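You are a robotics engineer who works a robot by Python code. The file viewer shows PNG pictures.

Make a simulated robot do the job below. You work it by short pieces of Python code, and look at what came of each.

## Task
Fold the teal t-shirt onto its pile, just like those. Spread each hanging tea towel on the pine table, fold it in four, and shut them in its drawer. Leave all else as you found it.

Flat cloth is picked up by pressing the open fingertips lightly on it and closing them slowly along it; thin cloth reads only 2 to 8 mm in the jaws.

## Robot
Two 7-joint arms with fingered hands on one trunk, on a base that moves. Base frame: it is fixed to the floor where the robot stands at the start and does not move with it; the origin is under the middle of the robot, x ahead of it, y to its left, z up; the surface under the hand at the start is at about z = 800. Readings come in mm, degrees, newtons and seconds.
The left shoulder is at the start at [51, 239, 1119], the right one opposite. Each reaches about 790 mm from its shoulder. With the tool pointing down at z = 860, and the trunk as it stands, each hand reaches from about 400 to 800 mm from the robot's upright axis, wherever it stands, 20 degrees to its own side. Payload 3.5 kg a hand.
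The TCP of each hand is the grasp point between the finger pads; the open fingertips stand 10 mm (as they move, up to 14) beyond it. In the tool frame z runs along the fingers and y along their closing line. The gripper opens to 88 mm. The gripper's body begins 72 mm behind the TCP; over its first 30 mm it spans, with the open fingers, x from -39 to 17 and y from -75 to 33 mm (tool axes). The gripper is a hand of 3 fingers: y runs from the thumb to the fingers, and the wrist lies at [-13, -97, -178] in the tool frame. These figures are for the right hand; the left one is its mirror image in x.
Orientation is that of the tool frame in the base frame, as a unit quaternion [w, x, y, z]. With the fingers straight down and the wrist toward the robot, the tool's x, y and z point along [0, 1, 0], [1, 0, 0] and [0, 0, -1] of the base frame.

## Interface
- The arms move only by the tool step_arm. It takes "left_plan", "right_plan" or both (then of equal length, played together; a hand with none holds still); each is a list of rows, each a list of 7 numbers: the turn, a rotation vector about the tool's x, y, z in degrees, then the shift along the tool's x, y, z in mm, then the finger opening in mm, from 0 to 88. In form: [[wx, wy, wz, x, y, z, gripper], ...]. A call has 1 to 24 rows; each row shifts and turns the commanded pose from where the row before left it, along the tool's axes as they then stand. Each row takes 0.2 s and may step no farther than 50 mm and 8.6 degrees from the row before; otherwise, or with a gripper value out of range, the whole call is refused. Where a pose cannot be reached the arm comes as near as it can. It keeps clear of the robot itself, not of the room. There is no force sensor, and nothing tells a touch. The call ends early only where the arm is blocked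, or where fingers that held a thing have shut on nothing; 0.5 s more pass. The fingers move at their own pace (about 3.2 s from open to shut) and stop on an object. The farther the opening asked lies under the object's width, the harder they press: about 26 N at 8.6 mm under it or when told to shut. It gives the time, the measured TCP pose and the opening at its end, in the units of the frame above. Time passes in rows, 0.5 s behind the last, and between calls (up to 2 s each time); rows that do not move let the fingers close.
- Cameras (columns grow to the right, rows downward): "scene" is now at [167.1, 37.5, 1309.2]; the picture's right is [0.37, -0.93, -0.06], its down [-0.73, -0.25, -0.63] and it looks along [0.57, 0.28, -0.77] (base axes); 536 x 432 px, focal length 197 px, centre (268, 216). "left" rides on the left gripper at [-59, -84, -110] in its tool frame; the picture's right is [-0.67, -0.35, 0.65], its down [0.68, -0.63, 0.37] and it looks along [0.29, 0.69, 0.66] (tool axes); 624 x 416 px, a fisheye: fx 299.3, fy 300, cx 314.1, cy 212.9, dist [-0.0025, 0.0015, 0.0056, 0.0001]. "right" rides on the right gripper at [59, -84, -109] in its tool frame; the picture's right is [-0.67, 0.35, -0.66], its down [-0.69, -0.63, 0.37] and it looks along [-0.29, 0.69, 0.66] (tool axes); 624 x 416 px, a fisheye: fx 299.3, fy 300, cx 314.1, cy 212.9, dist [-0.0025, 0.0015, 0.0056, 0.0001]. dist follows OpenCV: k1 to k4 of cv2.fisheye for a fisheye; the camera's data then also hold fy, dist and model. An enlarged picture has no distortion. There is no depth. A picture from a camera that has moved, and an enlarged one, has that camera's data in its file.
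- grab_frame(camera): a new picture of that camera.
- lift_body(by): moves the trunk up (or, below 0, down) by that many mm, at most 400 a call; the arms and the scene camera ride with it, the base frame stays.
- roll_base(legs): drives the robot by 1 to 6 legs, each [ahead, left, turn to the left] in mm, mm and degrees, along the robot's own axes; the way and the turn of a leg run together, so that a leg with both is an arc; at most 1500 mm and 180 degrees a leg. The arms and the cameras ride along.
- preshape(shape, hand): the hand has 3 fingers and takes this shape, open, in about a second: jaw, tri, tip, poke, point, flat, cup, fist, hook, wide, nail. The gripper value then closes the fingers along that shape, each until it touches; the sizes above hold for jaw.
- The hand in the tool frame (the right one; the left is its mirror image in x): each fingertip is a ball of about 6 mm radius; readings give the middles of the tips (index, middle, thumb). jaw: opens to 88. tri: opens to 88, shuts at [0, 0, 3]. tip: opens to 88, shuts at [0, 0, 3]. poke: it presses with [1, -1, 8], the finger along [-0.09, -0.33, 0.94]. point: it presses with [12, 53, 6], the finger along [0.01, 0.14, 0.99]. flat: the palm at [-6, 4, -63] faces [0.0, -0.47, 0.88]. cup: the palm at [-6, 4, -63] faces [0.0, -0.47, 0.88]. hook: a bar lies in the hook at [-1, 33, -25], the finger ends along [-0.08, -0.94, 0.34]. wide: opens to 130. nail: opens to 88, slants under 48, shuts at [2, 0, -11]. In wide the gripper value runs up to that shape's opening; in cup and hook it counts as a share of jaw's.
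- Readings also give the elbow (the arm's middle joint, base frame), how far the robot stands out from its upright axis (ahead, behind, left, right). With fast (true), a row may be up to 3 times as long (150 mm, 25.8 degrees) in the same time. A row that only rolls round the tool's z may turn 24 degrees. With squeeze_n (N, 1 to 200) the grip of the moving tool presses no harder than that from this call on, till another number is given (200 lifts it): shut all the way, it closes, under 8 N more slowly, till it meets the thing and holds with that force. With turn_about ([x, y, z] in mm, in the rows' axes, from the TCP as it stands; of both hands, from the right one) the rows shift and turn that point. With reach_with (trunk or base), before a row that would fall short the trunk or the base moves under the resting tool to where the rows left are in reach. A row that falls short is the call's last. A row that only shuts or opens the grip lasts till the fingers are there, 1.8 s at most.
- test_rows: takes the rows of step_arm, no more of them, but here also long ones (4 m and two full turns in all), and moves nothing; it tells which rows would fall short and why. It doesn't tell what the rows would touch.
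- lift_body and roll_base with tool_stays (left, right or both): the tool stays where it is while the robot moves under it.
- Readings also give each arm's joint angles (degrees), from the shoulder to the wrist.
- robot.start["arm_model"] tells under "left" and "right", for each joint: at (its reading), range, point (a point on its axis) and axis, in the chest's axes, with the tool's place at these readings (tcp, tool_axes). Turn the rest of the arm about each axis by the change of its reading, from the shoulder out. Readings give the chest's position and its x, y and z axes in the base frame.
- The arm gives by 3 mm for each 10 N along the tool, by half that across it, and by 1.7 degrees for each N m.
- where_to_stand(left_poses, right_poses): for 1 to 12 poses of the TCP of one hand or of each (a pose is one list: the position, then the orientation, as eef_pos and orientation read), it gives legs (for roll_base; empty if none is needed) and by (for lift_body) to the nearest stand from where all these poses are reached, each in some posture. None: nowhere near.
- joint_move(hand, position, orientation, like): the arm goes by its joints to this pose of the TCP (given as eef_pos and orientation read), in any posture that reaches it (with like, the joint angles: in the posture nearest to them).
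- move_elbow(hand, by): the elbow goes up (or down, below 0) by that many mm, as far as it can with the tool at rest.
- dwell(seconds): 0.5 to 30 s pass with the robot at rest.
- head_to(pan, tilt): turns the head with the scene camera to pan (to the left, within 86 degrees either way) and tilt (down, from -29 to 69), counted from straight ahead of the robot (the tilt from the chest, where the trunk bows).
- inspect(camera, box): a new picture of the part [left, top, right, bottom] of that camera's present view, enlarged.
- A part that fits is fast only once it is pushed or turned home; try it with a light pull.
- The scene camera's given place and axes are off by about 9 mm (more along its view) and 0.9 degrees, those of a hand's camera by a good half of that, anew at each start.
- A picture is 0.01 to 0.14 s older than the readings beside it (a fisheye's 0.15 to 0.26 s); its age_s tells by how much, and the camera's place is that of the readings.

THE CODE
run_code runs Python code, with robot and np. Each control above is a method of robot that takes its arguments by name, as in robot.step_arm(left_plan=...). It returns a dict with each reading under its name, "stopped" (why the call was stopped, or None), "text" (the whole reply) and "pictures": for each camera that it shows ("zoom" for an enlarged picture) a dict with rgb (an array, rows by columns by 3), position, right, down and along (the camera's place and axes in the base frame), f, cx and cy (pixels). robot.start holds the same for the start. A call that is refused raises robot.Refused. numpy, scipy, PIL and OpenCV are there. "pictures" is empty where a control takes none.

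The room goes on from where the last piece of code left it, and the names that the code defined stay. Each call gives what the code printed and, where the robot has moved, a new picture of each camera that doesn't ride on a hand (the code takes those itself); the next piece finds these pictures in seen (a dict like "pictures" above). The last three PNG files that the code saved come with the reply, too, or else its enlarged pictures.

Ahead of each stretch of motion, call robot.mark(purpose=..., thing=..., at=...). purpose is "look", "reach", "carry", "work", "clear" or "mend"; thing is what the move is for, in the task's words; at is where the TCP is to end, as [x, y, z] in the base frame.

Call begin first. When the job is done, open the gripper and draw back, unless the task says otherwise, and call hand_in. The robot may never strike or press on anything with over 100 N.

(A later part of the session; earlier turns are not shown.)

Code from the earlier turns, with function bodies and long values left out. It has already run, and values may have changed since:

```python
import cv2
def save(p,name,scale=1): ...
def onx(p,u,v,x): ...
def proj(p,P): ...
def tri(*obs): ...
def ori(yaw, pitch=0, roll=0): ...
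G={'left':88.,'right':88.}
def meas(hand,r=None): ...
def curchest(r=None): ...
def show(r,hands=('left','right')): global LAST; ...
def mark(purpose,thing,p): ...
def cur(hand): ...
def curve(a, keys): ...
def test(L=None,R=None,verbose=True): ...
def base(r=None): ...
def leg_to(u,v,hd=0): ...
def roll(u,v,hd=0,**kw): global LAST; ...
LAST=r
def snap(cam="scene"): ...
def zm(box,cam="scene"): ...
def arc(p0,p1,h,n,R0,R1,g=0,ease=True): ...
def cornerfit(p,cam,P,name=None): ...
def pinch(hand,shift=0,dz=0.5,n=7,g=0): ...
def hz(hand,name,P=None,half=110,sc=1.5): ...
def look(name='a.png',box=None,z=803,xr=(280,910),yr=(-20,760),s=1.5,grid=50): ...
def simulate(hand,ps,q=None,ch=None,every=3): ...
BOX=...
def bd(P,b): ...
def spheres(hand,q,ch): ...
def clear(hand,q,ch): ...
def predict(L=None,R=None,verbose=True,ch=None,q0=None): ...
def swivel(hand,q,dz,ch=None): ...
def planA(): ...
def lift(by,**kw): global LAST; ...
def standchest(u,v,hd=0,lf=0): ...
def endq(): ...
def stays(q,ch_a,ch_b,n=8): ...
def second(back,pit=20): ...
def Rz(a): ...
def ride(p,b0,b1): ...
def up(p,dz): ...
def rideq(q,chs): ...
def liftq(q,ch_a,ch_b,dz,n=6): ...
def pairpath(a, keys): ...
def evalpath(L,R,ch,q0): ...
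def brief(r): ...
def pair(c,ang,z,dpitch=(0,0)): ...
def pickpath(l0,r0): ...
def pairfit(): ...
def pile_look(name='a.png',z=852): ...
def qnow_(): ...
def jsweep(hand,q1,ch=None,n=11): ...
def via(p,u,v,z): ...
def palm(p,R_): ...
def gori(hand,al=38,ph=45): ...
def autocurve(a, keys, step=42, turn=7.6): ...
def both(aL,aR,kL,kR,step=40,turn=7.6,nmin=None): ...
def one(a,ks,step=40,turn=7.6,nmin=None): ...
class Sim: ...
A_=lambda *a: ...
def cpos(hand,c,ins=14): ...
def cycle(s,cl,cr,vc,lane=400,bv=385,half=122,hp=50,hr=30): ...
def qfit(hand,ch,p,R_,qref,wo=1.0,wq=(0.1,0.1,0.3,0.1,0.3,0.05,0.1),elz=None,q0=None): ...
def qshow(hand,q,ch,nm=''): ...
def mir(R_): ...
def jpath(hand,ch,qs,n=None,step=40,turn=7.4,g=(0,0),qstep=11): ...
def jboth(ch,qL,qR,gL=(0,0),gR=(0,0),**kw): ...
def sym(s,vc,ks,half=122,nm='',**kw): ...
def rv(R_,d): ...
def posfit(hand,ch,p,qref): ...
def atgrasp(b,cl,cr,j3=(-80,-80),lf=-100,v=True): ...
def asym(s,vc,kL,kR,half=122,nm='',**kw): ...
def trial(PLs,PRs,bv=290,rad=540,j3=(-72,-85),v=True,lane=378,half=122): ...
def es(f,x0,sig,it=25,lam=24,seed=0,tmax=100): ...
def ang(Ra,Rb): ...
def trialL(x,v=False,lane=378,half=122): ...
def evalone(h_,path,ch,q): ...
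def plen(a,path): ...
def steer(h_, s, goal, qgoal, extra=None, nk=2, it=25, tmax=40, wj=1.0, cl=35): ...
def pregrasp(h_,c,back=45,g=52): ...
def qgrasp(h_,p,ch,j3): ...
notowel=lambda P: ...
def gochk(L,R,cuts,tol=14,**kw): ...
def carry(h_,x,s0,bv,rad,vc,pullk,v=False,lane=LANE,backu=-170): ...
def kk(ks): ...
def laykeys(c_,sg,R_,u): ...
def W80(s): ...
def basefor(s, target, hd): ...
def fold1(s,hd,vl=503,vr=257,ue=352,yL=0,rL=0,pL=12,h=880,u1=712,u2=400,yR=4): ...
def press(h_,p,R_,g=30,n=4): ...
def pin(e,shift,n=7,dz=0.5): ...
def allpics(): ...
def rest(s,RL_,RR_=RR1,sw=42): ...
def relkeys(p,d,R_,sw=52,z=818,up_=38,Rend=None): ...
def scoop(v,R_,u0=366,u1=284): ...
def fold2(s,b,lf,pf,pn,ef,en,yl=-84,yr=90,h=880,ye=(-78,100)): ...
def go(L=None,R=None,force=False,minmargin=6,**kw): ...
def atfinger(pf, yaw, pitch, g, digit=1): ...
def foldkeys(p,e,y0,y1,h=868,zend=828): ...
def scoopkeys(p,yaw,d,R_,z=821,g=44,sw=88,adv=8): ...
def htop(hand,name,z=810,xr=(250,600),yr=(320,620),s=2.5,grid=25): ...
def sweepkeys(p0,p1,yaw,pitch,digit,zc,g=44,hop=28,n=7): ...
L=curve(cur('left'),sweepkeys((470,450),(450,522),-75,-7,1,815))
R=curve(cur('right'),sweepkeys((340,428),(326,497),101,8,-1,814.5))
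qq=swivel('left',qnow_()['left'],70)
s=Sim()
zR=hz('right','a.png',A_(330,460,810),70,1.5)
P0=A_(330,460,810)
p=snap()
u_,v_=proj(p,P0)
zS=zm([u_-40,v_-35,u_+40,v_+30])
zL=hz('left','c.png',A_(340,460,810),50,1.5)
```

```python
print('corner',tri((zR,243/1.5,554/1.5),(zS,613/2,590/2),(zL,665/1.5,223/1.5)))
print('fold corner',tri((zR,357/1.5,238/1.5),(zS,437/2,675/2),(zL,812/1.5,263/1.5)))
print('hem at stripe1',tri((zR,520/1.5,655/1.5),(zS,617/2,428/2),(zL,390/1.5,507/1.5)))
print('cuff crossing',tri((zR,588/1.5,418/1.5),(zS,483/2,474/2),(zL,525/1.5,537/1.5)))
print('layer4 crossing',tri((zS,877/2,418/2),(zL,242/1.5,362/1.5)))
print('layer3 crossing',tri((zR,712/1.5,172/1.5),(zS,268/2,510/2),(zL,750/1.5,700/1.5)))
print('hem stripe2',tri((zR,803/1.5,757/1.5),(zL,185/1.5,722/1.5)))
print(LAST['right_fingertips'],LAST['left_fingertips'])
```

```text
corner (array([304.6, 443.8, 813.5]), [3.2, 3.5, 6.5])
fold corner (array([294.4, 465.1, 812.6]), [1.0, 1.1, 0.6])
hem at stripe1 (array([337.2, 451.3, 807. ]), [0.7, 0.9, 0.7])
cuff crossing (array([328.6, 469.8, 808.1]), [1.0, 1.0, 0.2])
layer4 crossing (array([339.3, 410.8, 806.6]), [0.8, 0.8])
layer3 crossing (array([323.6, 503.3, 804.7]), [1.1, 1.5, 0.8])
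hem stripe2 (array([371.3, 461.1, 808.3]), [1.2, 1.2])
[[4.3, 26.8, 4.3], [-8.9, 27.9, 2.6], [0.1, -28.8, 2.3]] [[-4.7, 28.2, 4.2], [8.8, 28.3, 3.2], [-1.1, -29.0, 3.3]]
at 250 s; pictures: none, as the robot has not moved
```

```python
L=curve(cur('left'),sweepkeys((410,458),(393,526),-77,-7,1,813.2));R=curve(cur('right'),sweepkeys((322,436),(310,500),101,8,-1,812.7))
s=Sim();s.arms(L,R);print(W80(s),L[-1][0],R[-1][0])
go(L,R)
pL_=htop('left','a.png');q=look('b.png',xr=(240,600),yr=(300,650),s=2.5)
zR=hz('right','c.png',A_(340,480,810),110,1.5)
```

```text
arms[15]: err 0.0 margin 31 dq 4 clear (40, 'post2') aa 48 | l [68, 78, -35, 106, 133, -91, -9] el [154, 794, 986] | r [109, 17, -72, 81, 117, -56, -4] el [297, 127, 1008]
{'post2': 40, 'hump': 47} [386.8168561  552.78213863 851.09370699] [304.77573115 526.8765333  851.072517  ]
t 253.6 stopped None | base [-139.  302.] 0.2 chest [ -57.  303. 1003.] tilt 19.7
  left [387.6 553.5 849.5] ypr [-76.9  -6.8  -0.1] open 42.5 elbow [152. 796. 987.] q [68, 80, -35, 107, 134, -90, -8] ('err', array([ 0.8,  0.7, -1.6]))
  right [305.6 528.1 850.1] ypr [100.9   8.1   0. ] open 43.2 elbow [ 300.  125. 1010.] q [110, 18, -72, 83, 116, -55, -2] ('err', array([ 0.8,  1.3, -1. ]))
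  >> ["left joints allow a turn about the tool's z of: [40.0, -80.0]", "right joints allow a turn about the tool's z of: [70.0, -50.0]"]
at 254 s; pictures: scene, a.png, b.png, c.png
```

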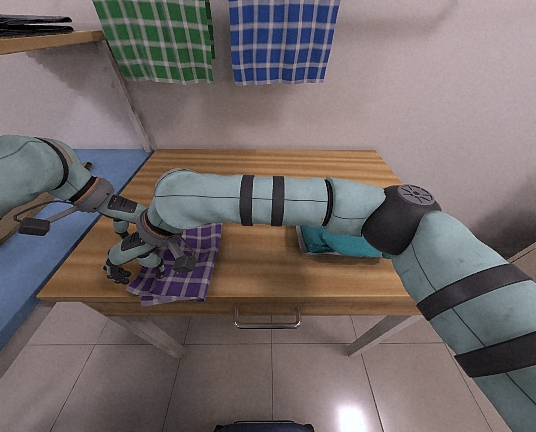

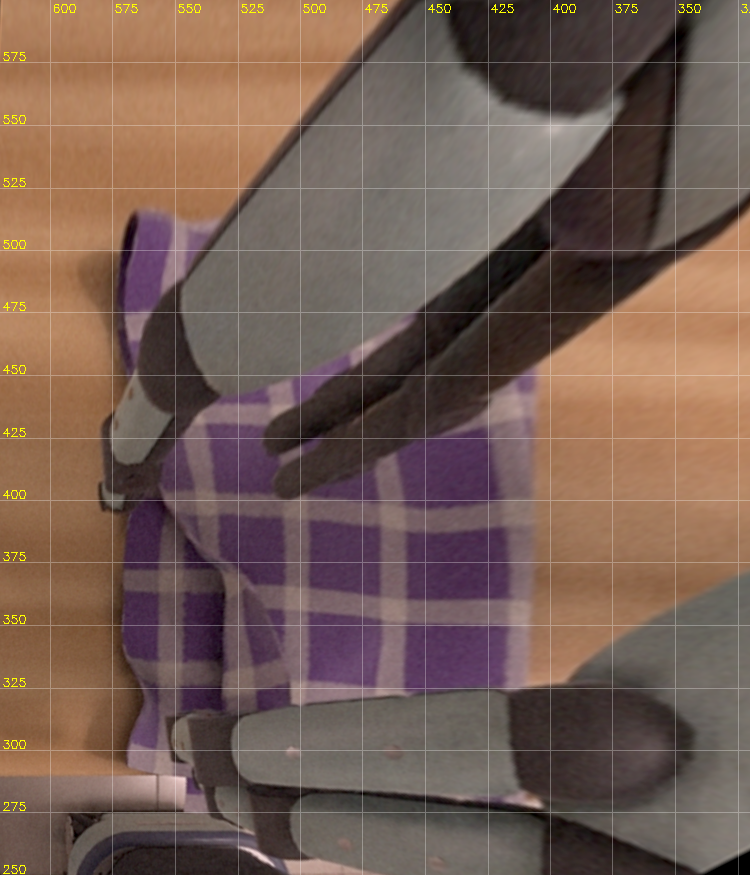

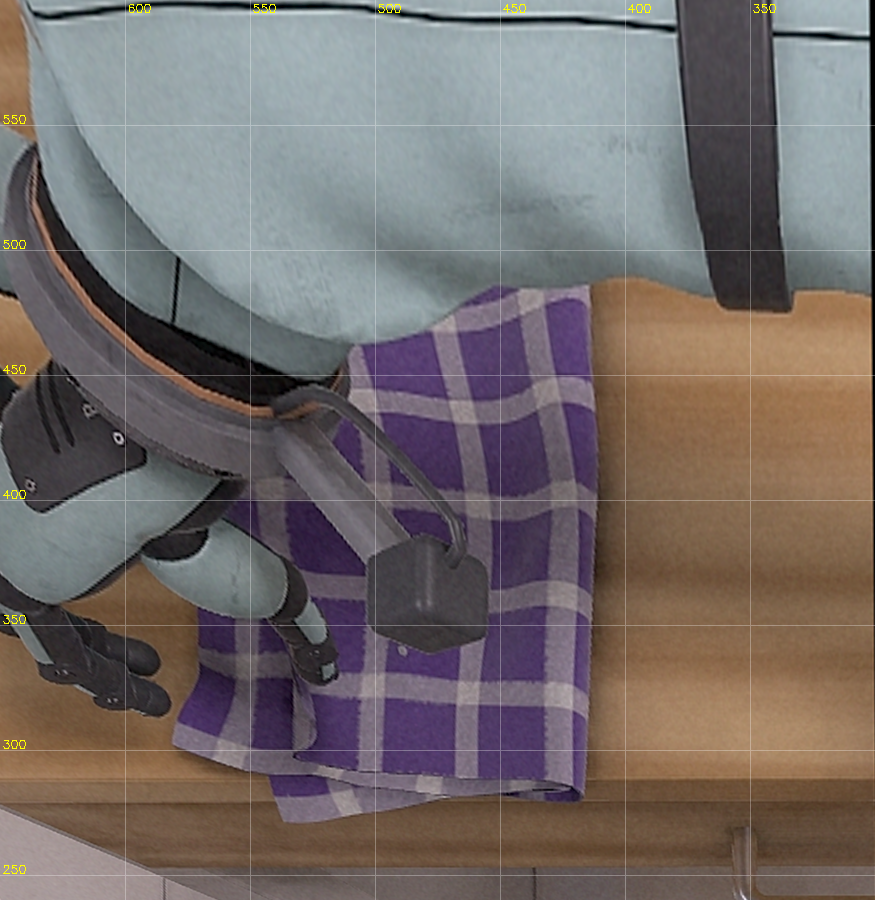

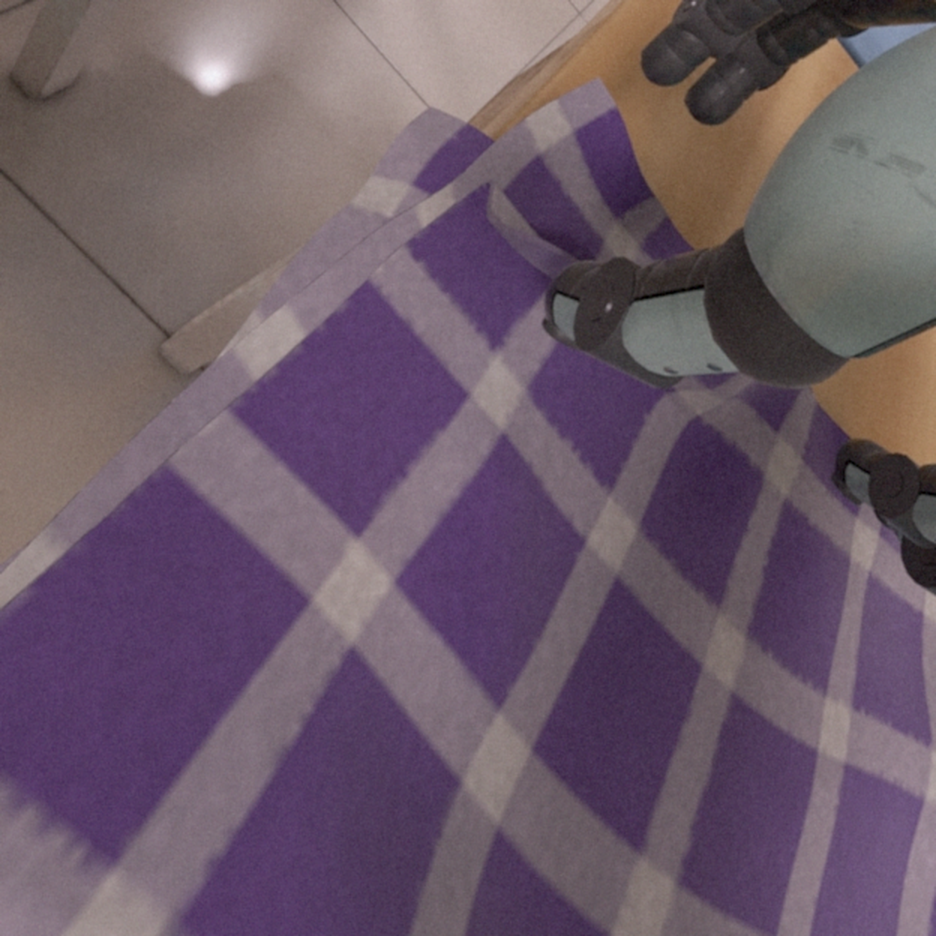

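```python
f=lambda u,v,z,yaw=100:atfinger(A_(u,v,z),yaw,10,44,-1)
R=curve(cur('right'),[(2,)+f(318,510,820),(5,)+f(312,560,817.5),(2,)+f(310,556,862),(7,A_(275,360,900),ori(55,12,0),36)])
L=curve(cur('left'),[(4,A_(470,545,868),ori(-82,-3,0),55),(5,A_(548,500,850),ori(-88,0,0),72)])
s=Sim();s.arms(L,R);print(W80(s))
go(L,R)
q=look('a.png',xr=(240,600),yr=(300,650),s=2.5);pL_=htop('left','b.png')
```

```text
arms[16]: err 0.0 margin 9 dq 18 clear (50, 'hump') aa 30 | l [92, 45, -41, 45, 136, -109, -34] el [278, 644, 979] | r [125, 52, -87, 135, 70, -59, 93] el [263, -27, 1128]
{'post2': 54, 'hump': 50}
Traceback (most recent call last):
  File "code149", line 5, in <module>
    go(L,R)
    ~~^^^^^
  File "code138", line 9, in go
    return _go(L,R,**kw)
  File "code16", line 39, in go
    assert kw.get('fast') or (np.linalg.norm(rw[:,3:6],axis=1).max()<=50 and np.linalg.norm(rw[:,:3],axis=1).max()<=8.6),('step too long',hd)
           ^^^^^^^^^^^^^^^^^^^^^^^^^^^^^^^^^^^^^^^^^^^^^^^^^^^^^^^^^^^^^^^^^^^^^^^^^^^^^^^^^^^^^^^^^^^^^^^^^^^^^^^^^^^^^
AssertionError: ('step too long', 'right')
at 254 s; pictures: scene
```

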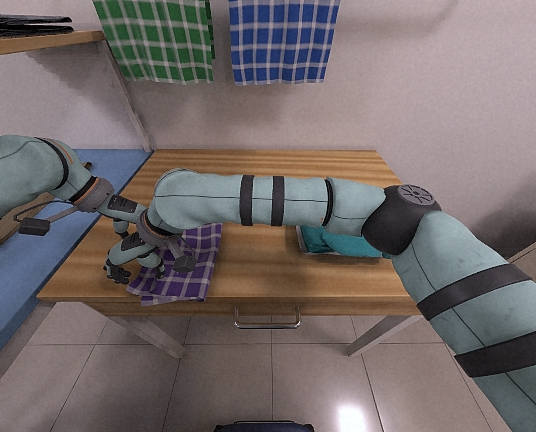

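```python
R=curve(cur('right'),[(2,)+f(318,510,820),(5,)+f(312,560,817.5),(2,)+f(310,556,862),(9,A_(315,335,900),ori(58,10,0),36)])
s=Sim();s.arms(L,R);print(W80(s))
go(L,R)
q=look('a.png',xr=(240,600),yr=(300,650),s=2.5);pL_=htop('left','b.png')
```

```text
arms[18]: err 0.0 margin 15 dq 11 clear (50, 'hump') aa 28 | l [92, 45, -41, 45, 136, -109, -34] el [278, 644, 979] | r [122, 58, -86, 129, 78, -51, 71] el [254, -60, 1115]
{'post2': 54, 'hump': 50}
t 258.3 stopped None | base [-139.  302.] 0.2 chest [ -57.  301. 1004.] tilt 19.6
  left [548.3 500.1 848.7] ypr [-88.    0.    0.1] open 73.0 elbow [276. 656. 978.] q [92, 48, -43, 50, 138, -107, -32] ('err', array([ 0.3,  0.1, -1.3]))
  right [316.1 335.3 899.4] ypr [58.1 10.   0. ] open 35.8 elbow [ 253.  -61. 1117.] q [123, 59, -86, 130, 79, -51, 72] ('err', array([ 1.1,  0.3, -0.6]))
  >> ["left joints allow a turn about the tool's z of: [10.0, -190.0]", "right joints allow a turn about the tool's z of: [100.0, -110.0]"]
at 258 s; pictures: scene, a.png, b.png
```

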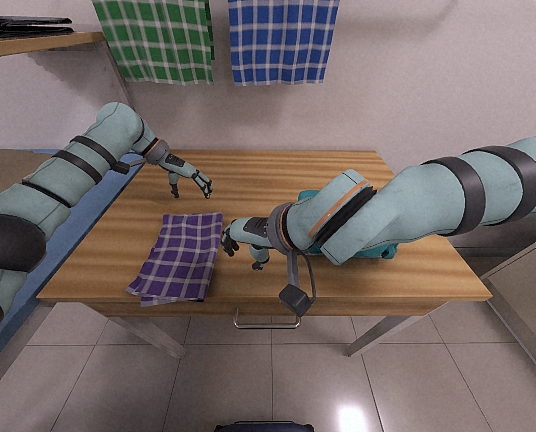

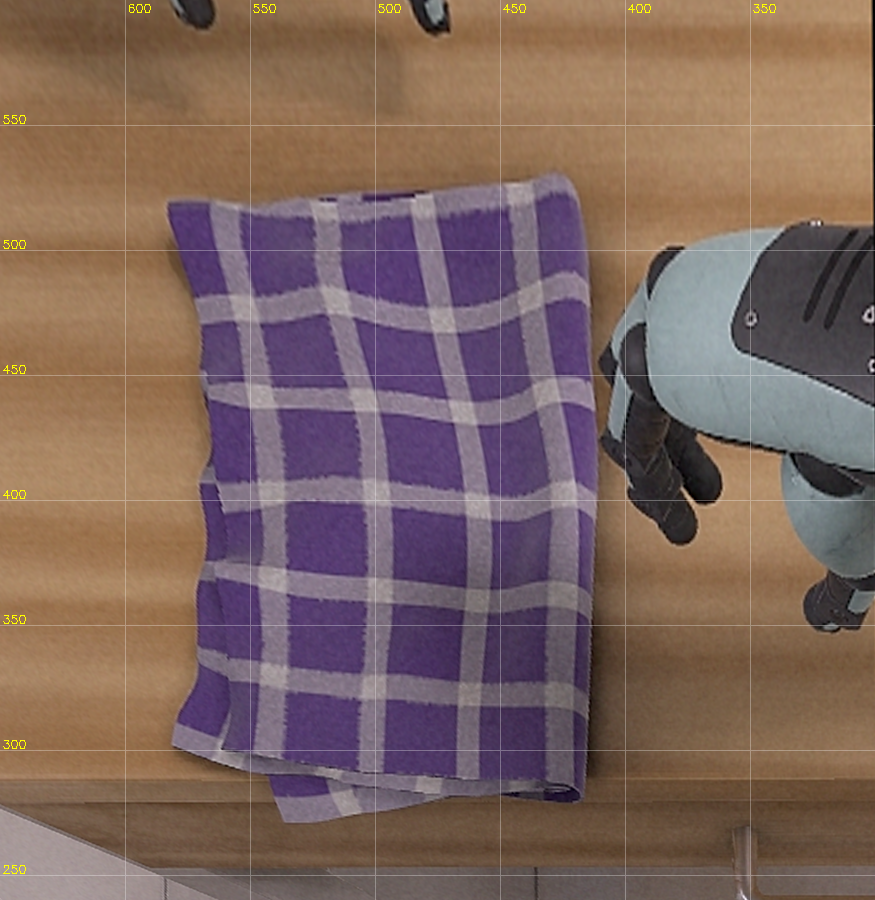

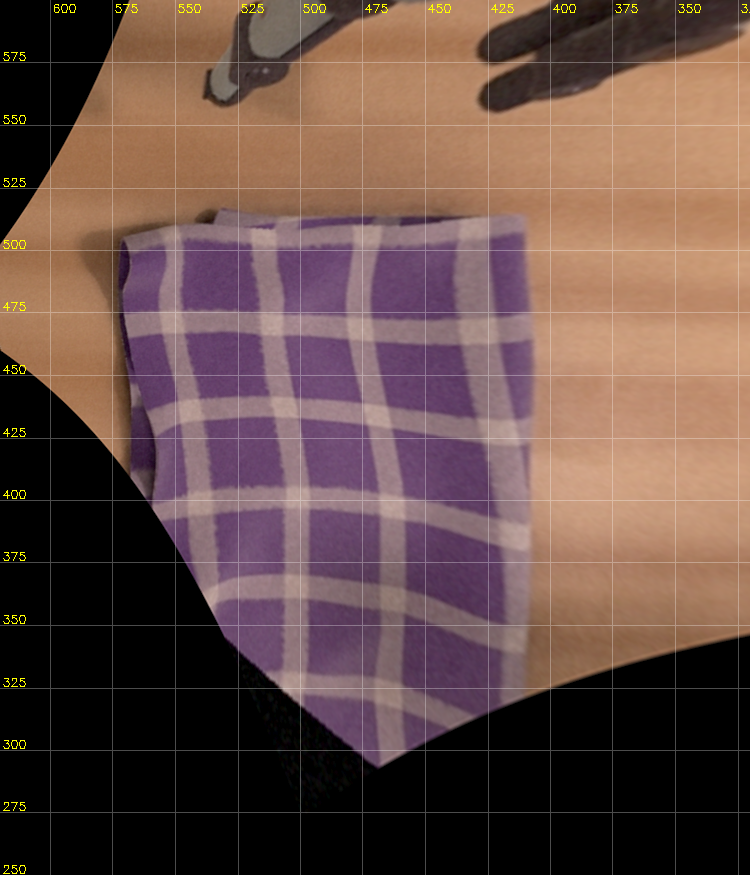

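```python
Rp=ori(-88,0,0)
L=curve(cur('left'),[(2,A_(540,486,825),Rp,62),(1,A_(538,484,812.5),Rp,62),(6,A_(492,484,812.5),Rp,62),(2,A_(497,484,860),Rp,55)])
s=Sim();s.arms(L,None);print(W80(s))
mark('work','purple tea towel',L[-3][0])
go(L,None)
q=look('a.png',xr=(220,600),yr=(300,650),s=2.5)
```

```text
arms[11]: err 0.0 margin 26 dq 5 clear (75, 'table') aa 228 | l [86, 54, -43, 71, 138, -101, -24] el [251, 696, 971] | r [123, 59, -86, 130, 79, -51, 72] el [252, -61, 1120]
{}
t 261.0 stopped stopped in row 11 (left hand): the held thing left the tool; the commanded pose is now the measured one | base [-139.  302.] 0.2 chest [ -57.  301. 1004.] tilt 19.6
  left [496.5 484.2 859.4] ypr [-88.    0.    0.1] open 51.6 elbow [250. 702. 969.] q [85, 56, -42, 74, 138, -102, -22] ('err', array([-0.5,  0.2, -0.6]))
  right [316.2 335.4 899.1] ypr [58.1  9.9  0.1] open 35.8 elbow [ 254.  -61. 1117.] q [123, 59, -86, 130, 79, -51, 72] ('err', array([ 1.2,  0.4, -0.9]))
  >> ["left joints allow a turn about the tool's z of: [40.0, -190.0]", 'stopped in row 11 (left hand): the held thing left the tool; the commanded pose is now the measured one']
Traceback (most recent call last):
  File "code151", line 5, in <module>
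    go(L,None)
    ~~^^^^^^^^
  File "code138", line 9, in go
    return _go(L,R,**kw)
  File "code16", line 46, in go
    show(r);sync(list(P));raise RuntimeError('stopped: '+str(r['stopped']))
                          ^^^^^^^^^^^^^^^^^^^^^^^^^^^^^^^^^^^^^^^^^^^^^^^^^
RuntimeError: stopped: stopped in row 11 (left hand): the held thing left the tool; the commanded pose is now the measured one
at 261 s; pictures: scene
```

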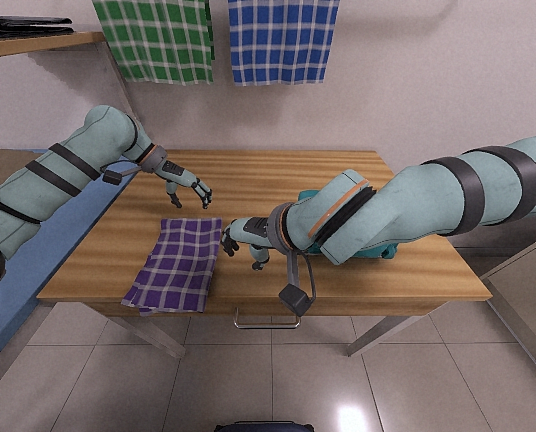

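```python
G['left']=52
q=look('a.png',xr=(220,600),yr=(200,650),s=2.2)
p=snap();u_,v_=proj(p,A_(270,400,770));zS=zm([u_-110,v_-45,u_+110,v_+45]);save(zS,'b.png',2)
save(snap('right'),'c.png',1.5)
```

```text
at 261 s; pictures: a.png, b.png, c.png
```

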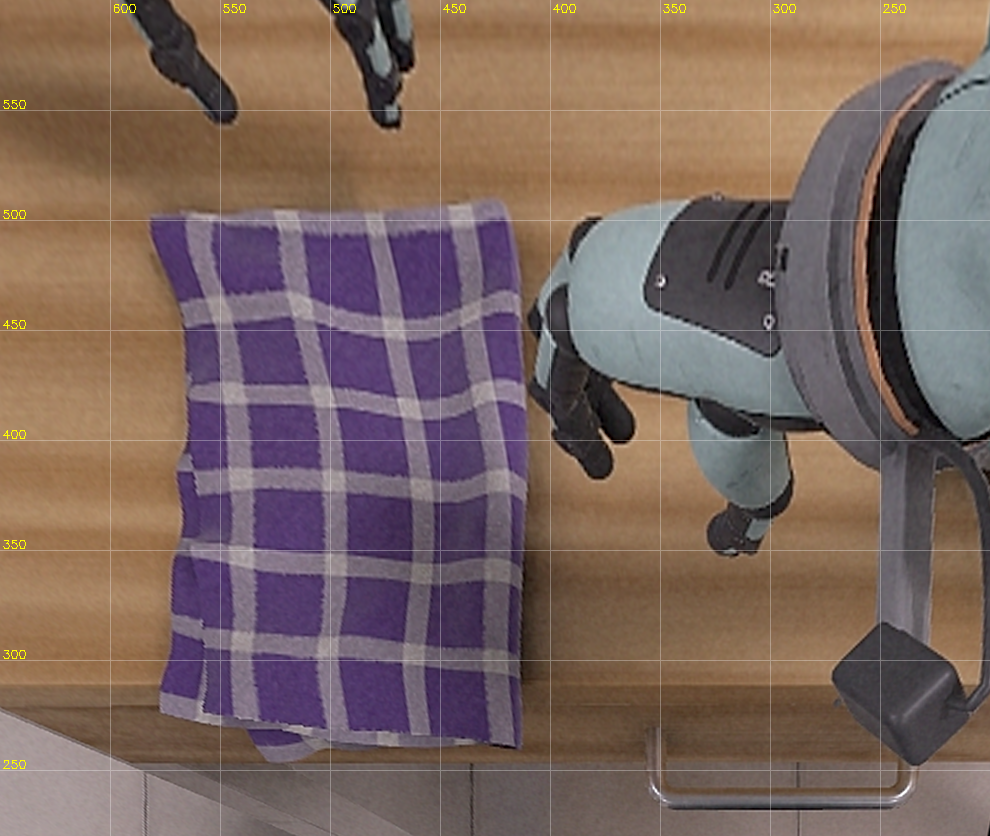

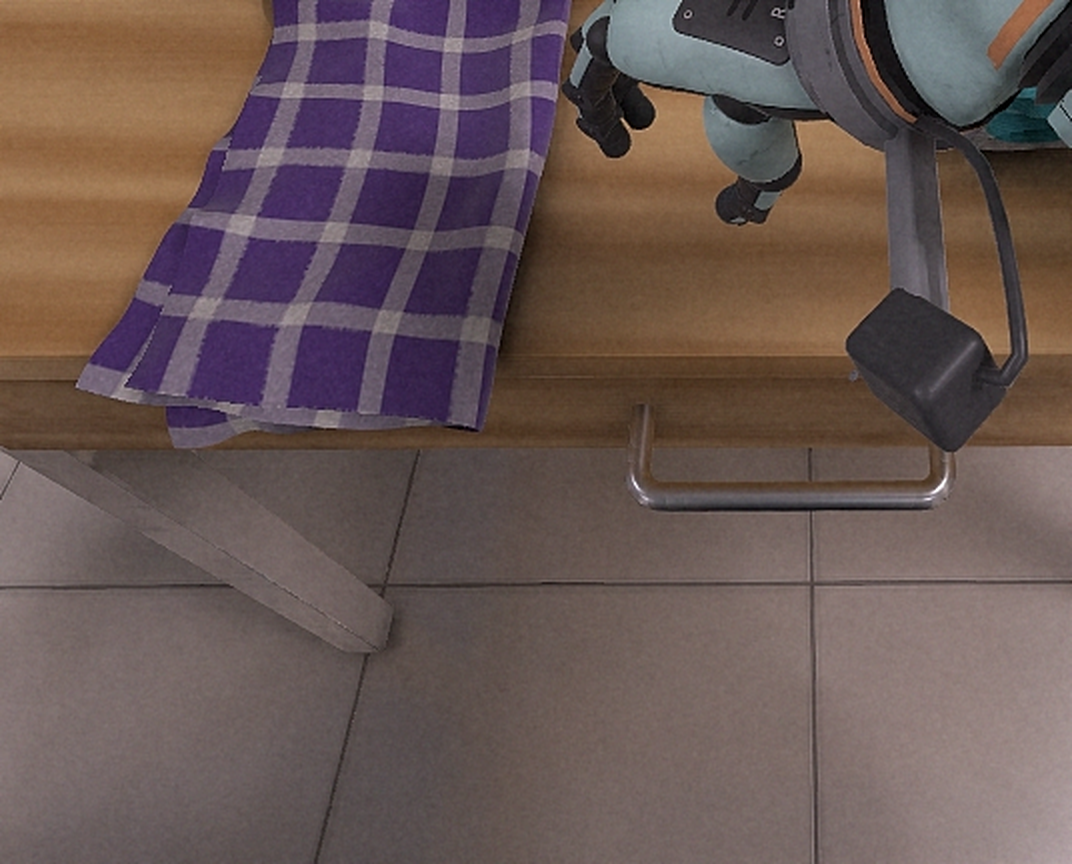

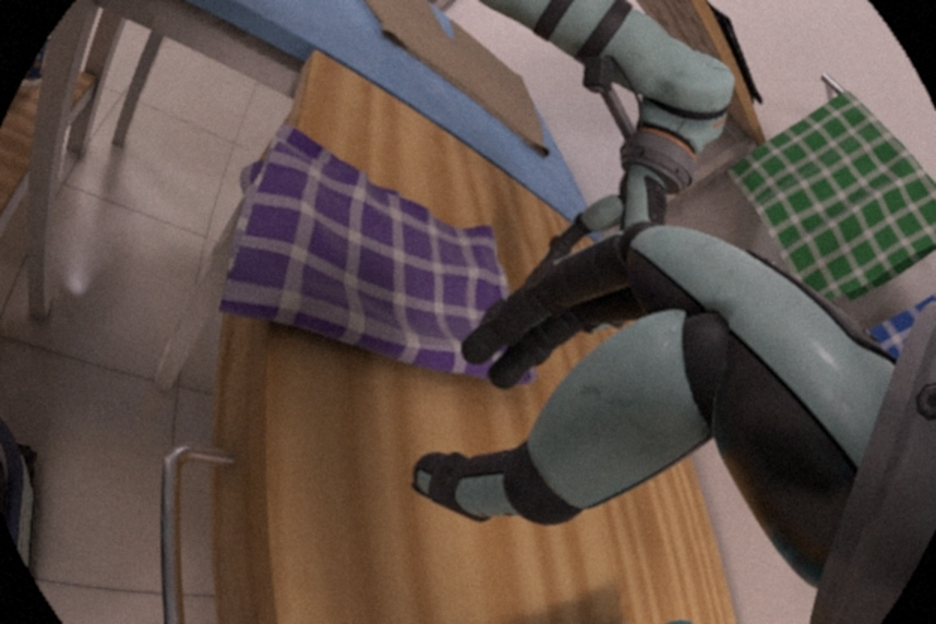

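```python
pr=snap('right')
print('bend',tri((zS,645/2,495/2),(pr,175/1.5,460/1.5)),'post base',tri((zS,641/2,405/2),(pr,232/1.5,461/1.5)))
print('apron bottom',onx(zS,560/2,447/2,297),'top underside',onx(zS,560/2,378/2,290),onx(zS,560/2,356/2,290))
hb=BOX.pop('handle')
def drawer_try(bv,lf,bu,RH,vh=275,D=290,v=True):
    s=Sim(v=v)
    s.body((bu,bv,0),nm='roll')
    if lf!=s.lf: s.body(lf=lf,nm='lift')
    P=A_(260,vh,720)
    s.keys([(A_(330,420,900+(lf+100)*.5),ori(-20,35,0),44)],[(P-RH[:,2]*60+[0,0,15],RH,32),(P,RH,32)],'to handle');print('    ',W80(s))
    s.body((bu-D,bv,0),nm='pull')
    s.keys([(A_(235,470,820),ori(0,55,0),44),(A_(280,470,800),ori(0,55,0),44)],None,'to towel');print('    ',W80(s))
    s.keys([(A_(180,465,820),ori(0,30,0),0),(A_(75,460,735),ori(0,0,0),0)],None,'in');print('    ',W80(s))
    return s
for bv,lf,bu,RH in ((130,0,-220,ori(0,30,30)),(130,-50,-240,ori(0,30,30)),(170,0,-200,ori(0,25,35))):
    print('--');drawer_try(bv,lf,bu,RH)
```

```text
bend (array([261.3, 359.6, 713.1]), [1.1, 1.1]) post base (array([300.4, 365.9, 710.4]), [2.1, 2.1])
apron bottom [297.         412.09292436 667.85091543] top underside [290.         392.81295416 776.57306528] [290.         388.97430883 799.62049538]
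--
roll: err 0.0 margin 15 dq 0 clear (101, 'upper', 'white') aa 999 | l [85, 54, -42, 71, 137, -102, -24] el [171, 522, 969] | r [122, 58, -86, 129, 78, -51, 71] el [171, -234, 1116]
lift: err 0.0 margin 16 dq 0 clear (130, 'palm', 'pile') aa 999 | l [83, 42, -45, 49, 136, -104, -35] el [148, 472, 1095] | r [112, 54, -91, 120, 78, -42, 61] el [129, -227, 1230]
to handle[20]: err 0.1 margin 22 dq 17 clear (18, 'flour') aa 192 | l [18, 70, -10, 120, 48, -36, 44] el [-79, 644, 1009] | r [54, 9, -85, 79, -15, -70, 144] el [67, -93, 896]
     {'post2': 47, 'flour': 18}
pull: err 0.0 margin 24 dq 0 clear (16, 'upper', 'flour') aa 999 | l [18, 70, -10, 120, 48, -36, 44] el [-369, 644, 1009] | r [54, 9, -85, 79, -15, -70, 144] el [-223, -93, 896]
to towel[8]: err 7.6 margin 4 dq 30 clear (0, 'white') aa 138 | l [64, 22, -5, 6, -4, 35, 10] el [-162, 420, 982] | r [54, 9, -85, 79, -15, -70, 144] el [-223, -93, 896]
     {'white': 0}
in[8]: err 104.3 margin 1 dq 29 clear (69, 'white') aa 164 | l [73, 30, -89, 3, -66, 59, 137] el [-153, 425, 1002] | r [54, 9, -85, 79, -15, -70, 144] el [-223, -93, 896]
     {}
--
roll: err 0.0 margin 15 dq 0 clear (99, 'upper', 'white') aa 999 | l [85, 54, -42, 71, 137, -102, -24] el [151, 522, 969] | r [122, 58, -86, 129, 78, -51, 71] el [151, -234, 1116]
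lift: err 0.0 margin 15 dq 0 clear (125, 'palm', 'pile') aa 999 | l [83, 49, -44, 61, 137, -103, -29] el [139, 501, 1031] | r [117, 56, -88, 125, 78, -46, 66] el [130, -231, 1173]
to handle[20]: err 0.1 margin 17 dq 18 clear (10, 'flour') aa 178 | l [22, 76, -7, 122, 51, -37, 48] el [-73, 653, 983] | r [67, 15, -87, 92, -1, -81, 146] el [108, -102, 875]
     {'post2': 41, 'white': 58, 'flour': 10}
pull: err 0.0 margin 22 dq 0 clear (7, 'upper', 'flour') aa 999 | l [22, 76, -7, 122, 51, -37, 48] el [-363, 653, 983] | r [67, 15, -87, 92, -1, -81, 146] el [-182, -102, 875]
to towel[8]: err 0.0 margin 30 dq 13 clear (-39, 'white') aa 117 | l [55, 26, -1, 43, -4, 8, 24] el [-203, 455, 872] | r [67, 15, -87, 92, -1, -81, 146] el [-182, -102, 875]
     {'white': -39}
in[8]: err 0.0 margin 50 dq 19 clear (-27, 'white') aa 151 | l [39, 53, -21, 94, 61, -75, 51] el [-287, 581, 895] | r [67, 15, -87, 92, -1, -81, 146] el [-182, -102, 875]
     {'white': -27}
--
roll: err 0.0 margin 15 dq 0 clear (100, 'upper', 'white') aa 999 | l [85, 54, -42, 71, 137, -102, -24] el [191, 562, 969] | r [122, 58, -86, 129, 78, -51, 71] el [191, -194, 1116]
lift: err 0.0 margin 16 dq 0 clear (132, 'palm', 'hump') aa 999 | l [83, 42, -45, 49, 136, -104, -35] el [168, 512, 1095] | r [112, 54, -91, 120, 78, -42, 61] el [149, -187, 1230]
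to handle[20]: err 0.0 margin 17 dq 17 clear (0, 'flour') aa 194 | l [19, 66, -12, 127, 41, -45, 53] el [-54, 674, 990] | r [47, 19, -80, 91, -18, -63, 140] el [69, -110, 883]
     {'table': 59, 'shelf': 49, 'post2': 11, 'flour': 0}
pull: err 0.0 margin 17 dq 0 clear (-14, 'upper', 'flour') aa 999 | l [19, 66, -12, 127, 41, -45, 53] el [-344, 674, 990] | r [47, 19, -80, 91, -18, -63, 140] el [-221, -110, 883]
to towel[8]: err 0.1 margin 26 dq 14 clear (-24, 'white') aa 134 | l [50, 14, 13, 37, -23, 18, 20] el [-193, 449, 910] | r [47, 19, -80, 91, -18, -63, 140] el [-221, -110, 883]
     {'white': -24, 'flour': 59}
in[8]: err 0.1 margin 43 dq 22 clear (-14, 'white') aa 162 | l [30, 43, -23, 93, 49, -73, 52] el [-285, 589, 911] | r [47, 19, -80, 91, -18, -63, 140] el [-221, -110, 883]
     {'white': -14}
at 261 s; pictures: none, as the robot has not moved
```

```python
def torso_clear(h_,q,s):
    M=Rz(-s.b[2]);w=1e9
    for P,r,nm in spheres(h_,q,s.ch())[3:]:
        X=M@(P-[s.b[0],s.b[1],0]);w=min(w,bd(X,([-150,-150,0],[195,150,885+s.lf]))-r,bd(X,([-100,-150,880],[150+0.45*max(0,-s.lf),150,1150+s.lf]))-r)
    return w
def drawer_sim(x,v=False,D=290,vt=480,vd=470):
    bv,hd,lf,bu,vh,pH,rH,yC,pC,rC,yD,rD,sw=x;s=Sim(v=False);pen=0
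    s.body((bu,bv,hd),n=1);s.body(lf=lf,n=2);s.v=v;s.worst=dict(err=0,margin=999,dq=0,clear=999,aa=999)
    RH=ori(0,pH,rH);P=A_(261,vh,712);RC=ori(yC,pC,rC);rdy=A_(bu+540,bv+270+hd*8,930)
    def chk():
        nonlocal pen
        for h_,Q in s.e['Q'].items():
            Q=np.array(Q);pen+=max(0,22-np.abs(Q[:,5]).min())+max(0,25-Q[:,3].min())+max(0,25-torso_clear(h_,Q[-1],s))
        pen+=sum(max(0,(45 if k in('flour','post2','shelf','white') else 15)-x_) for k,x_ in s.e['W'].items())
        if v: print('    ',W80(s),[round(torso_clear(h_,s.q[h_],s)) for h_ in s.q])
    s.keys([(rdy,ori(yC-10,pC-15,rC),44)],[(P-RH[:,2]*60+[0,0,15],RH,32),(P,RH,32)],'to handle',step=60,turn=12);chk()
    s.body((bu-D,bv,hd),nm='pull',n=3)
    s.keys([(A_(240,vt,825),RC,44),(A_(280,vt,808),RC,44)],None,'to towel',step=60,turn=12);chk()
    s.keys([(A_(180,vt,815),ori(yC,pC*.6,rC),0),(A_(80,vd,725),ori(yD,0,rD),0),(A_(90,vd-40,880),ori(yD,5,rD),30)],None,'in',step=60,turn=12);chk()
    s.body((bu,bv,hd),nm='push',n=3);w=s.worst
    return pen+10*w['err']+2*max(0,15-w['margin'])+max(0,15-w['clear'])+max(0,30-w['aa'])+0.3*(abs(yC)+abs(pC-40)+abs(rC)+abs(yD)+abs(rD)+abs(pH-28))+0.1*abs(rH)+max(0,abs(vh-295)-35)+0.05*abs(lf+100)+0.05*abs(bu+150)+0.03*abs(bv-200)
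xd=es(drawer_sim,[70,0,0,-160,270,28,30,0,40,0,0,0,0],[30,6,25,25,10,4,10,5,4,5,5,5,1],it=25,lam=20,tmax=100);print(xd.round());drawer_sim(xd,True)
```

```text
es 24 16.8
[  63.    1.  -40. -168.  262.   29.   40.    4.   32.   -1.   -2.   -0.    1.]
to handle[14]: err 0.0 margin 16 dq 23 clear (59, 'table') aa 200 | l [53, 87, -37, 128, 63, -66, 81] el [40, 583, 1076] | r [59, 7, -89, 87, -13, -78, 152] el [140, -138, 849]
     {'table': 59} [221, 29]
pull: err 0.0 margin 16 dq 0 clear (77, 'upper', 'flour') aa 999 | l [53, 87, -37, 128, 63, -66, 81] el [-250, 583, 1076] | r [59, 7, -89, 87, -13, -78, 152] el [-150, -138, 849]
to towel[5]: err 0.0 margin 26 dq 15 clear (53, 'white') aa 221 | l [54, 59, -42, 66, 28, -23, 59] el [-177, 516, 962] | r [59, 7, -89, 87, -13, -78, 152] el [-150, -138, 849]
     {'white': 53} [204, 29]
in[8]: err 0.0 margin 30 dq 16 clear (62, 'white') aa 205 | l [54, 93, -47, 114, 76, -55, 63] el [-267, 588, 1099] | r [59, 7, -89, 87, -13, -78, 152] el [-150, -138, 849]
     {} [250, 29]
push: err 0.0 margin 20 dq 0 clear (59, 'palm', 'table') aa 999 | l [54, 93, -47, 114, 76, -55, 63] el [23, 588, 1099] | r [59, 7, -89, 87, -13, -78, 152] el [140, -138, 849]
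at 261 s; pictures: none, as the robot has not moved
```

```python
def ds100(x,v=False):
    y=np.array(x,float);y[2]=-100;return drawer_sim(y,v)
xd2=es(ds100,xd+[0,0,0,-30,0,0,0,0,0,0,0,0,0],[30,6,1,25,10,4,10,5,4,5,5,5,1],it=22,lam=20,tmax=90);print(xd2.round());ds100(xd2,True)
```

```text
es 21 20.0
[  36.   -1.  -42. -215.  265.   25.   38.   -1.   24.    1.   -1.    2.    1.]
to handle[14]: err 0.0 margin 15 dq 20 clear (57, 'table') aa 160 | l [73, 99, -38, 129, 93, -72, 71] el [18, 549, 1067] | r [82, 5, -89, 91, 11, -86, 155] el [169, -132, 851]
     {'table': 57} [216, 77]
pull: err 0.0 margin 15 dq 0 clear (111, 'upper', 'flour') aa 999 | l [73, 99, -38, 129, 93, -72, 71] el [-272, 549, 1067] | r [82, 5, -89, 91, 11, -86, 155] el [-121, -132, 851]
to towel[6]: err 0.1 margin 25 dq 16 clear (65, 'white') aa 168 | l [70, 67, -45, 58, 80, -32, 16] el [-166, 489, 949] | r [82, 5, -89, 91, 11, -86, 155] el [-121, -132, 851]
     {} [215, 77]
in[8]: err 0.0 margin 35 dq 17 clear (68, 'white') aa 190 | l [63, 101, -41, 109, 92, -61, 54] el [-285, 554, 1060] | r [82, 5, -89, 91, 11, -86, 155] el [-121, -132, 851]
     {} [249, 77]
push: err 0.0 margin 17 dq 0 clear (57, 'palm', 'table') aa 999 | l [63, 101, -41, 109, 92, -61, 54] el [5, 554, 1060] | r [82, 5, -89, 91, 11, -86, 155] el [169, -132, 851]
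at 261 s; pictures: none, as the robot has not moved
```

```python
p=snap('left');p2=dict(p);im=np.clip(255*(p['rgb']/255.)**0.7,0,255).astype(np.uint8).copy()
for P in ([-765,-260,0],[-765,340,0],[-765,40,0],[-500,-260,0],[-500,40,0],[-765,-260,800],[-765,40,800]):
    uv=proj(p,A_(*P));print(P,uv.round());cv2.circle(im,tuple(int(a) for a in uv),3,(255,0,0),-1)
p2['rgb']=im;save(p2,'a.png',2)
```

```text
[-765, -260, 0] [562.   4.]
[-765, 340, 0] [679.  53.]
[-765, 40, 0] [617.  24.]
[-500, -260, 0] [536.  32.]
[-500, 40, 0] [591.  56.]
[-765, -260, 800] [ 506. -164.]
[-765, 40, 800] [ 585. -180.]
at 261 s; pictures: a.png
```

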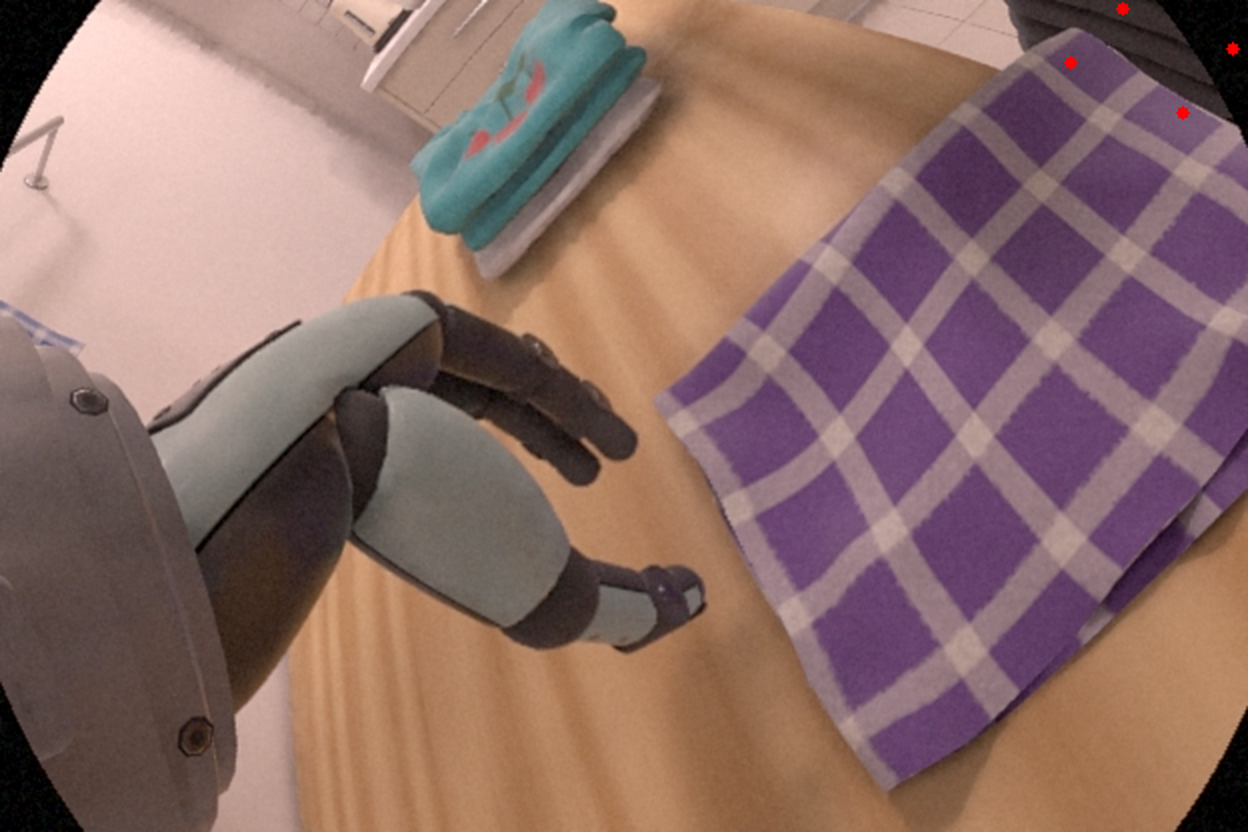

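```python
mark('look','floor behind the robot',meas('right')[0])
show(robot.head_to(pan=-86,tilt=30))
p=snap();p2=dict(p);im=np.clip(255*(p['rgb']/255.)**0.75,0,255).astype(np.uint8).copy()
for P in ([-765,-260,0],[-765,40,0],[-500,-260,0],[-765,-260,800],[-500,-260,800]):
    uv=proj(p,A_(*P));print(P,uv.round())
    if np.all(np.isfinite(uv)): cv2.circle(im,tuple(int(a) for a in uv),3,(255,0,0),-1)
p2['rgb']=im;save(p2,'a.png',2)
```

```text
t 263.0 stopped None | base [-138.  302.] 0.2 chest [ -57.  301. 1004.] tilt 19.6
  left [496.5 484.2 859.3] ypr [-88.    0.    0.1] open 53.5 elbow [250. 702. 969.] q [85, 56, -42, 74, 138, -101, -22] ('err', array([ 0. ,  0. , -0.1]))
  right [316.1 335.5 899. ] ypr [58.1 10.   0. ] open 35.8 elbow [ 254.  -61. 1117.] q [123, 59, -86, 130, 79, -51, 72] ('err', array([ 1.1,  0.5, -1. ]))
[-765, -260, 0] [334. 391.]
[-765, 40, 0] [350. 479.]
[-500, -260, 0] [291. 381.]
[-765, -260, 800] [447. 314.]
[-500, -260, 800] [384. 293.]
at 263 s; pictures: scene, a.png
```

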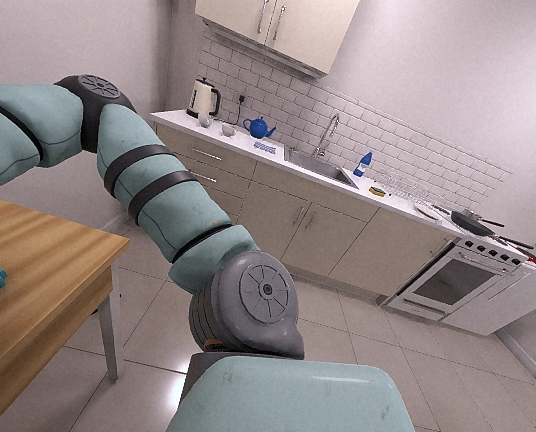

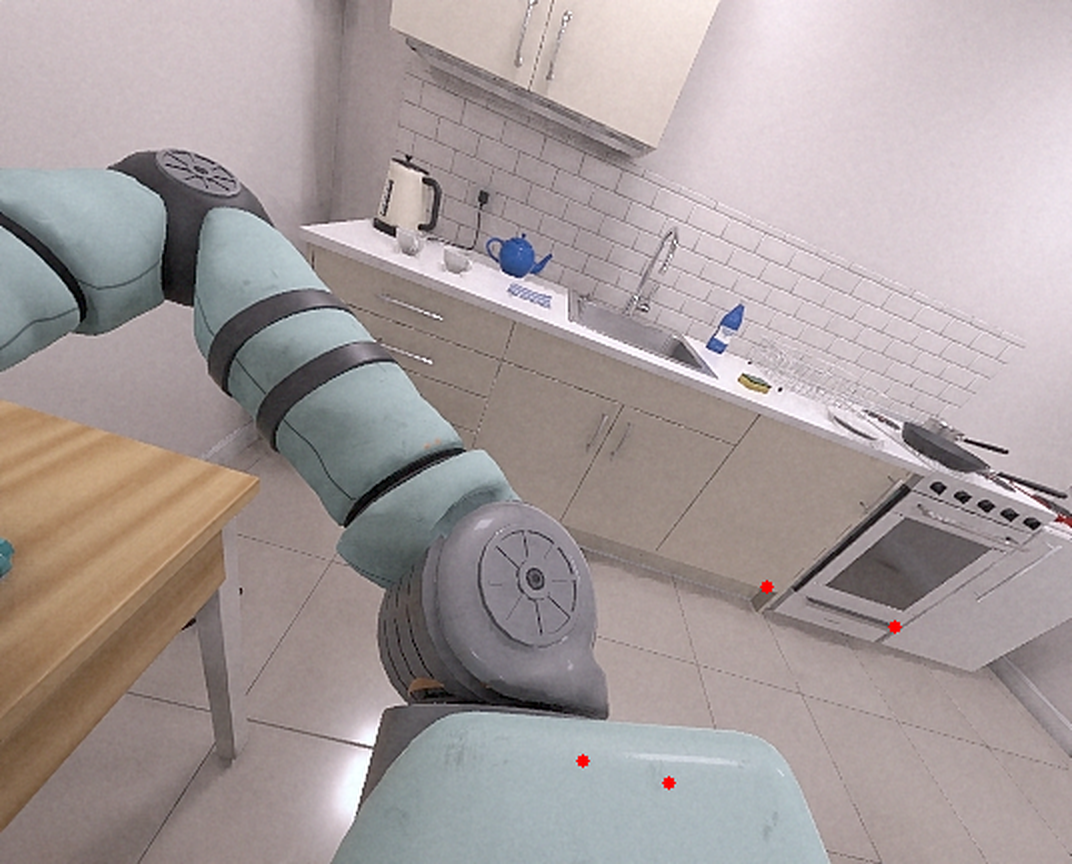

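```python
BOX['table']=([289,-163,668],[905,755,801])
show(robot.head_to(pan=12,tilt=28))
RH=ori(0,27,36);PH=A_(261,268,712)
s=Sim();L1,_=s.keys([(A_(450,500,935),ori(-45,8,0),44)],None,'raise');print(W80(s))
s.body((-215,40,0),nm='roll')
kL=[(A_(330,330,930),ori(-8,10,0),44)];kR=[(A_(215,170,830),ori(25,22,20),32),(PH-RH[:,2]*45+[-4,0,0],RH,32)]
s.keys(kL,kR,'to handle');print(W80(s),torso_clear('right',s.q['right'],s))
s.keys(None,[(PH+RH[:,2]*6,RH,32)],'on');print(W80(s))
mark('reach','drawer',PH)
go(L1,None);roll(-215,40,0)
s=Sim();L,R=s.keys(kL,kR,'to handle');test(L,R)
```

```text
t 265.2 stopped None | base [-139.  302.] 0.2 chest [ -57.  301. 1004.] tilt 19.6
  left [496.6 484.3 859.4] ypr [-88.    0.    0.1] open 53.5 elbow [250. 702. 969.] q [85, 56, -42, 74, 138, -101, -22] ('err', array([0. , 0.1, 0. ]))
  right [316.1 335.5 899. ] ypr [58.1 10.   0. ] open 35.8 elbow [ 254.  -61. 1117.] q [123, 59, -86, 130, 79, -51, 72] ('err', array([ 1.1,  0.5, -1. ]))
raise[6]: err 0.0 margin 30 dq 10 clear (52, 'shelf') aa 193 | l [79, 78, -39, 108, 113, -72, 24] el [173, 782, 1015] | r [123, 59, -86, 130, 79, -51, 72] el [252, -61, 1120]
{'shelf': 52, 'post2': 56}
roll: err 0.0 margin 15 dq 0 clear (56, 'upper', 'shelf') aa 999 | l [79, 78, -39, 108, 113, -72, 24] el [98, 518, 1015] | r [122, 58, -86, 129, 78, -51, 71] el [176, -324, 1115]
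to handle[10]: err 0.0 margin 12 dq 18 clear (60, 'table') aa 170 | l [71, 102, -38, 127, 91, -67, 69] el [-2, 557, 1074] | r [86, 10, -90, 103, 20, -100, 160] el [187, -140, 872]
{'table': 60} 60.10821529163054
on[2]: err 0.0 margin 11 dq 7 clear (57, 'table') aa 204 | l [71, 102, -38, 127, 91, -67, 69] el [-2, 557, 1074] | r [87, 4, -94, 89, 16, -90, 161] el [178, -110, 871]
{'table': 57}
t 266.8 stopped None | base [-139.  302.] 0.2 chest [ -58.  302. 1004.] tilt 19.6
  left [449.4 499.1 935.4] ypr [-45.    8.4   0. ] open 43.7 elbow [ 171.  785. 1014.] q [80, 79, -38, 109, 113, -73, 26] ('err', array([-0.6, -0.9,  0.4]))
  right [316.  335.7 899. ] ypr [58.1 10.   0. ] open 35.8 elbow [ 254.  -61. 1117.] q [123, 59, -86, 130, 79, -51, 72] ('err', array([ 1. ,  0.7, -1. ]))
  >> ["left joints allow a turn about the tool's z of: [70.0, -140.0]"]
t 269.1 stopped None | base [-214.   38.] 0.0 chest [-134.   37. 1004.] tilt 19.6
  left [374.1 233.5 935.3] ypr [-45.3   7.8   0. ] open 43.7 elbow [  97.  519. 1015.] q [80, 79, -38, 109, 113, -73, 26] ('err', array([0., 0., 0.]))
  right [240.   69.7 899.2] ypr [57.9 10.   0. ] open 35.8 elbow [ 178. -326. 1117.] q [123, 59, -86, 130, 79, -51, 72] ('err', array([0., 0., 0.]))
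to handle[10]: err 0.0 margin 12 dq 17 clear (59, 'table') aa 169 | l [70, 102, -38, 127, 91, -67, 69] el [-3, 556, 1075] | r [86, 10, -90, 103, 20, -100, 160] el [187, -139, 873]
left rows 10 max step 21.2 max turn 7.5
right rows 10 max step 27.2 max turn 7.1
every row is in reach
at 269 s; pictures: scene
```

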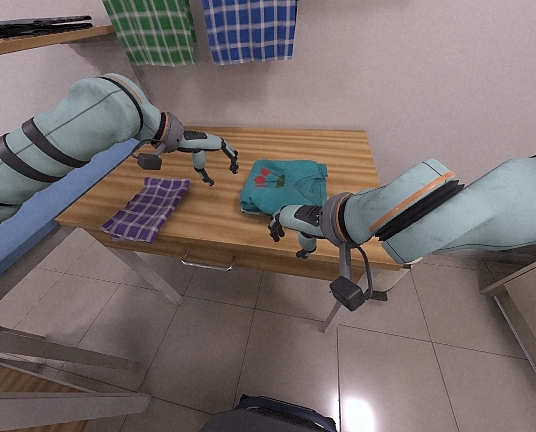

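```python
RH=ori(3,26,42);PH=A_(261,272,712)
kR=[(A_(215,170,830),ori(28,20,22),32),(PH-RH[:,2]*42+[-3,0,0],RH,30)]
s=Sim();L,R=s.keys(kL,kR,'to handle');s.keys(None,[(PH+RH[:,2]*6,RH,30)],'on')
gochk(L,R,[])
zR=hz('right','a.png',PH,90,1.5)
p=snap();u_,v_=proj(p,PH);zS=zm([u_-55,v_-45,u_+55,v_+35]);save(zS,'b.png',2)
bar=np.array([[261,v,712] for v in (240,272,300,350)],float);print(proj(zR,bar)*1.5,proj(zS,bar)*2)
```

```text
to handle[10]: err 0.0 margin 13 dq 16 clear (54, 'table') aa 170 | l [70, 102, -38, 127, 91, -67, 69] el [-3, 556, 1075] | r [81, 14, -88, 103, 8, -85, 155] el [182, -167, 854]
on[2]: err 0.0 margin 15 dq 7 clear (49, 'table') aa 207 | l [70, 102, -38, 127, 91, -67, 69] el [-3, 556, 1075] | r [82, 7, -90, 89, 4, -78, 157] el [173, -133, 850]
t 272.1 stopped None | base [-214.   38.] 0.0 chest [-134.   38. 1004.] tilt 19.6
  left [330.6 330.6 929. ] ypr [-8.  10.1 -0. ] open 43.7 elbow [  -6.  556. 1075.] q [71, 103, -37, 128, 92, -67, 70] ('err', array([ 0.6,  0.6, -1. ]))
  right [245.1 243.8 739.3] ypr [ 3.2 25.9 41.9] open 30.5 elbow [ 171. -174.  828.] q [76, 13, -83, 105, 6, -85, 148] ('err', array([-0.7,  0.6, -0.8]))
  >> ["left joints allow a turn about the tool's z of: [100.0, -60.0]", "right joints allow a turn about the tool's z of: [60.0, -130.0]"]
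row 10 dev {'left': [1, 0, 0, 0, 0, -1, 1], 'right': [-7, 0, 5, 1, -3, 2, -8]}
[[687.166943   479.53008854]
 [514.69817573 414.57619119]
 [377.74405176 362.99755322]
 [160.48119323 281.1736402 ]] [[648.1132773  506.18705394]
 [538.97179737 488.73489633]
 [445.33951767 473.76272165]
 [282.31922744 447.69512754]]
at 272 s; pictures: scene, a.png, b.png
```

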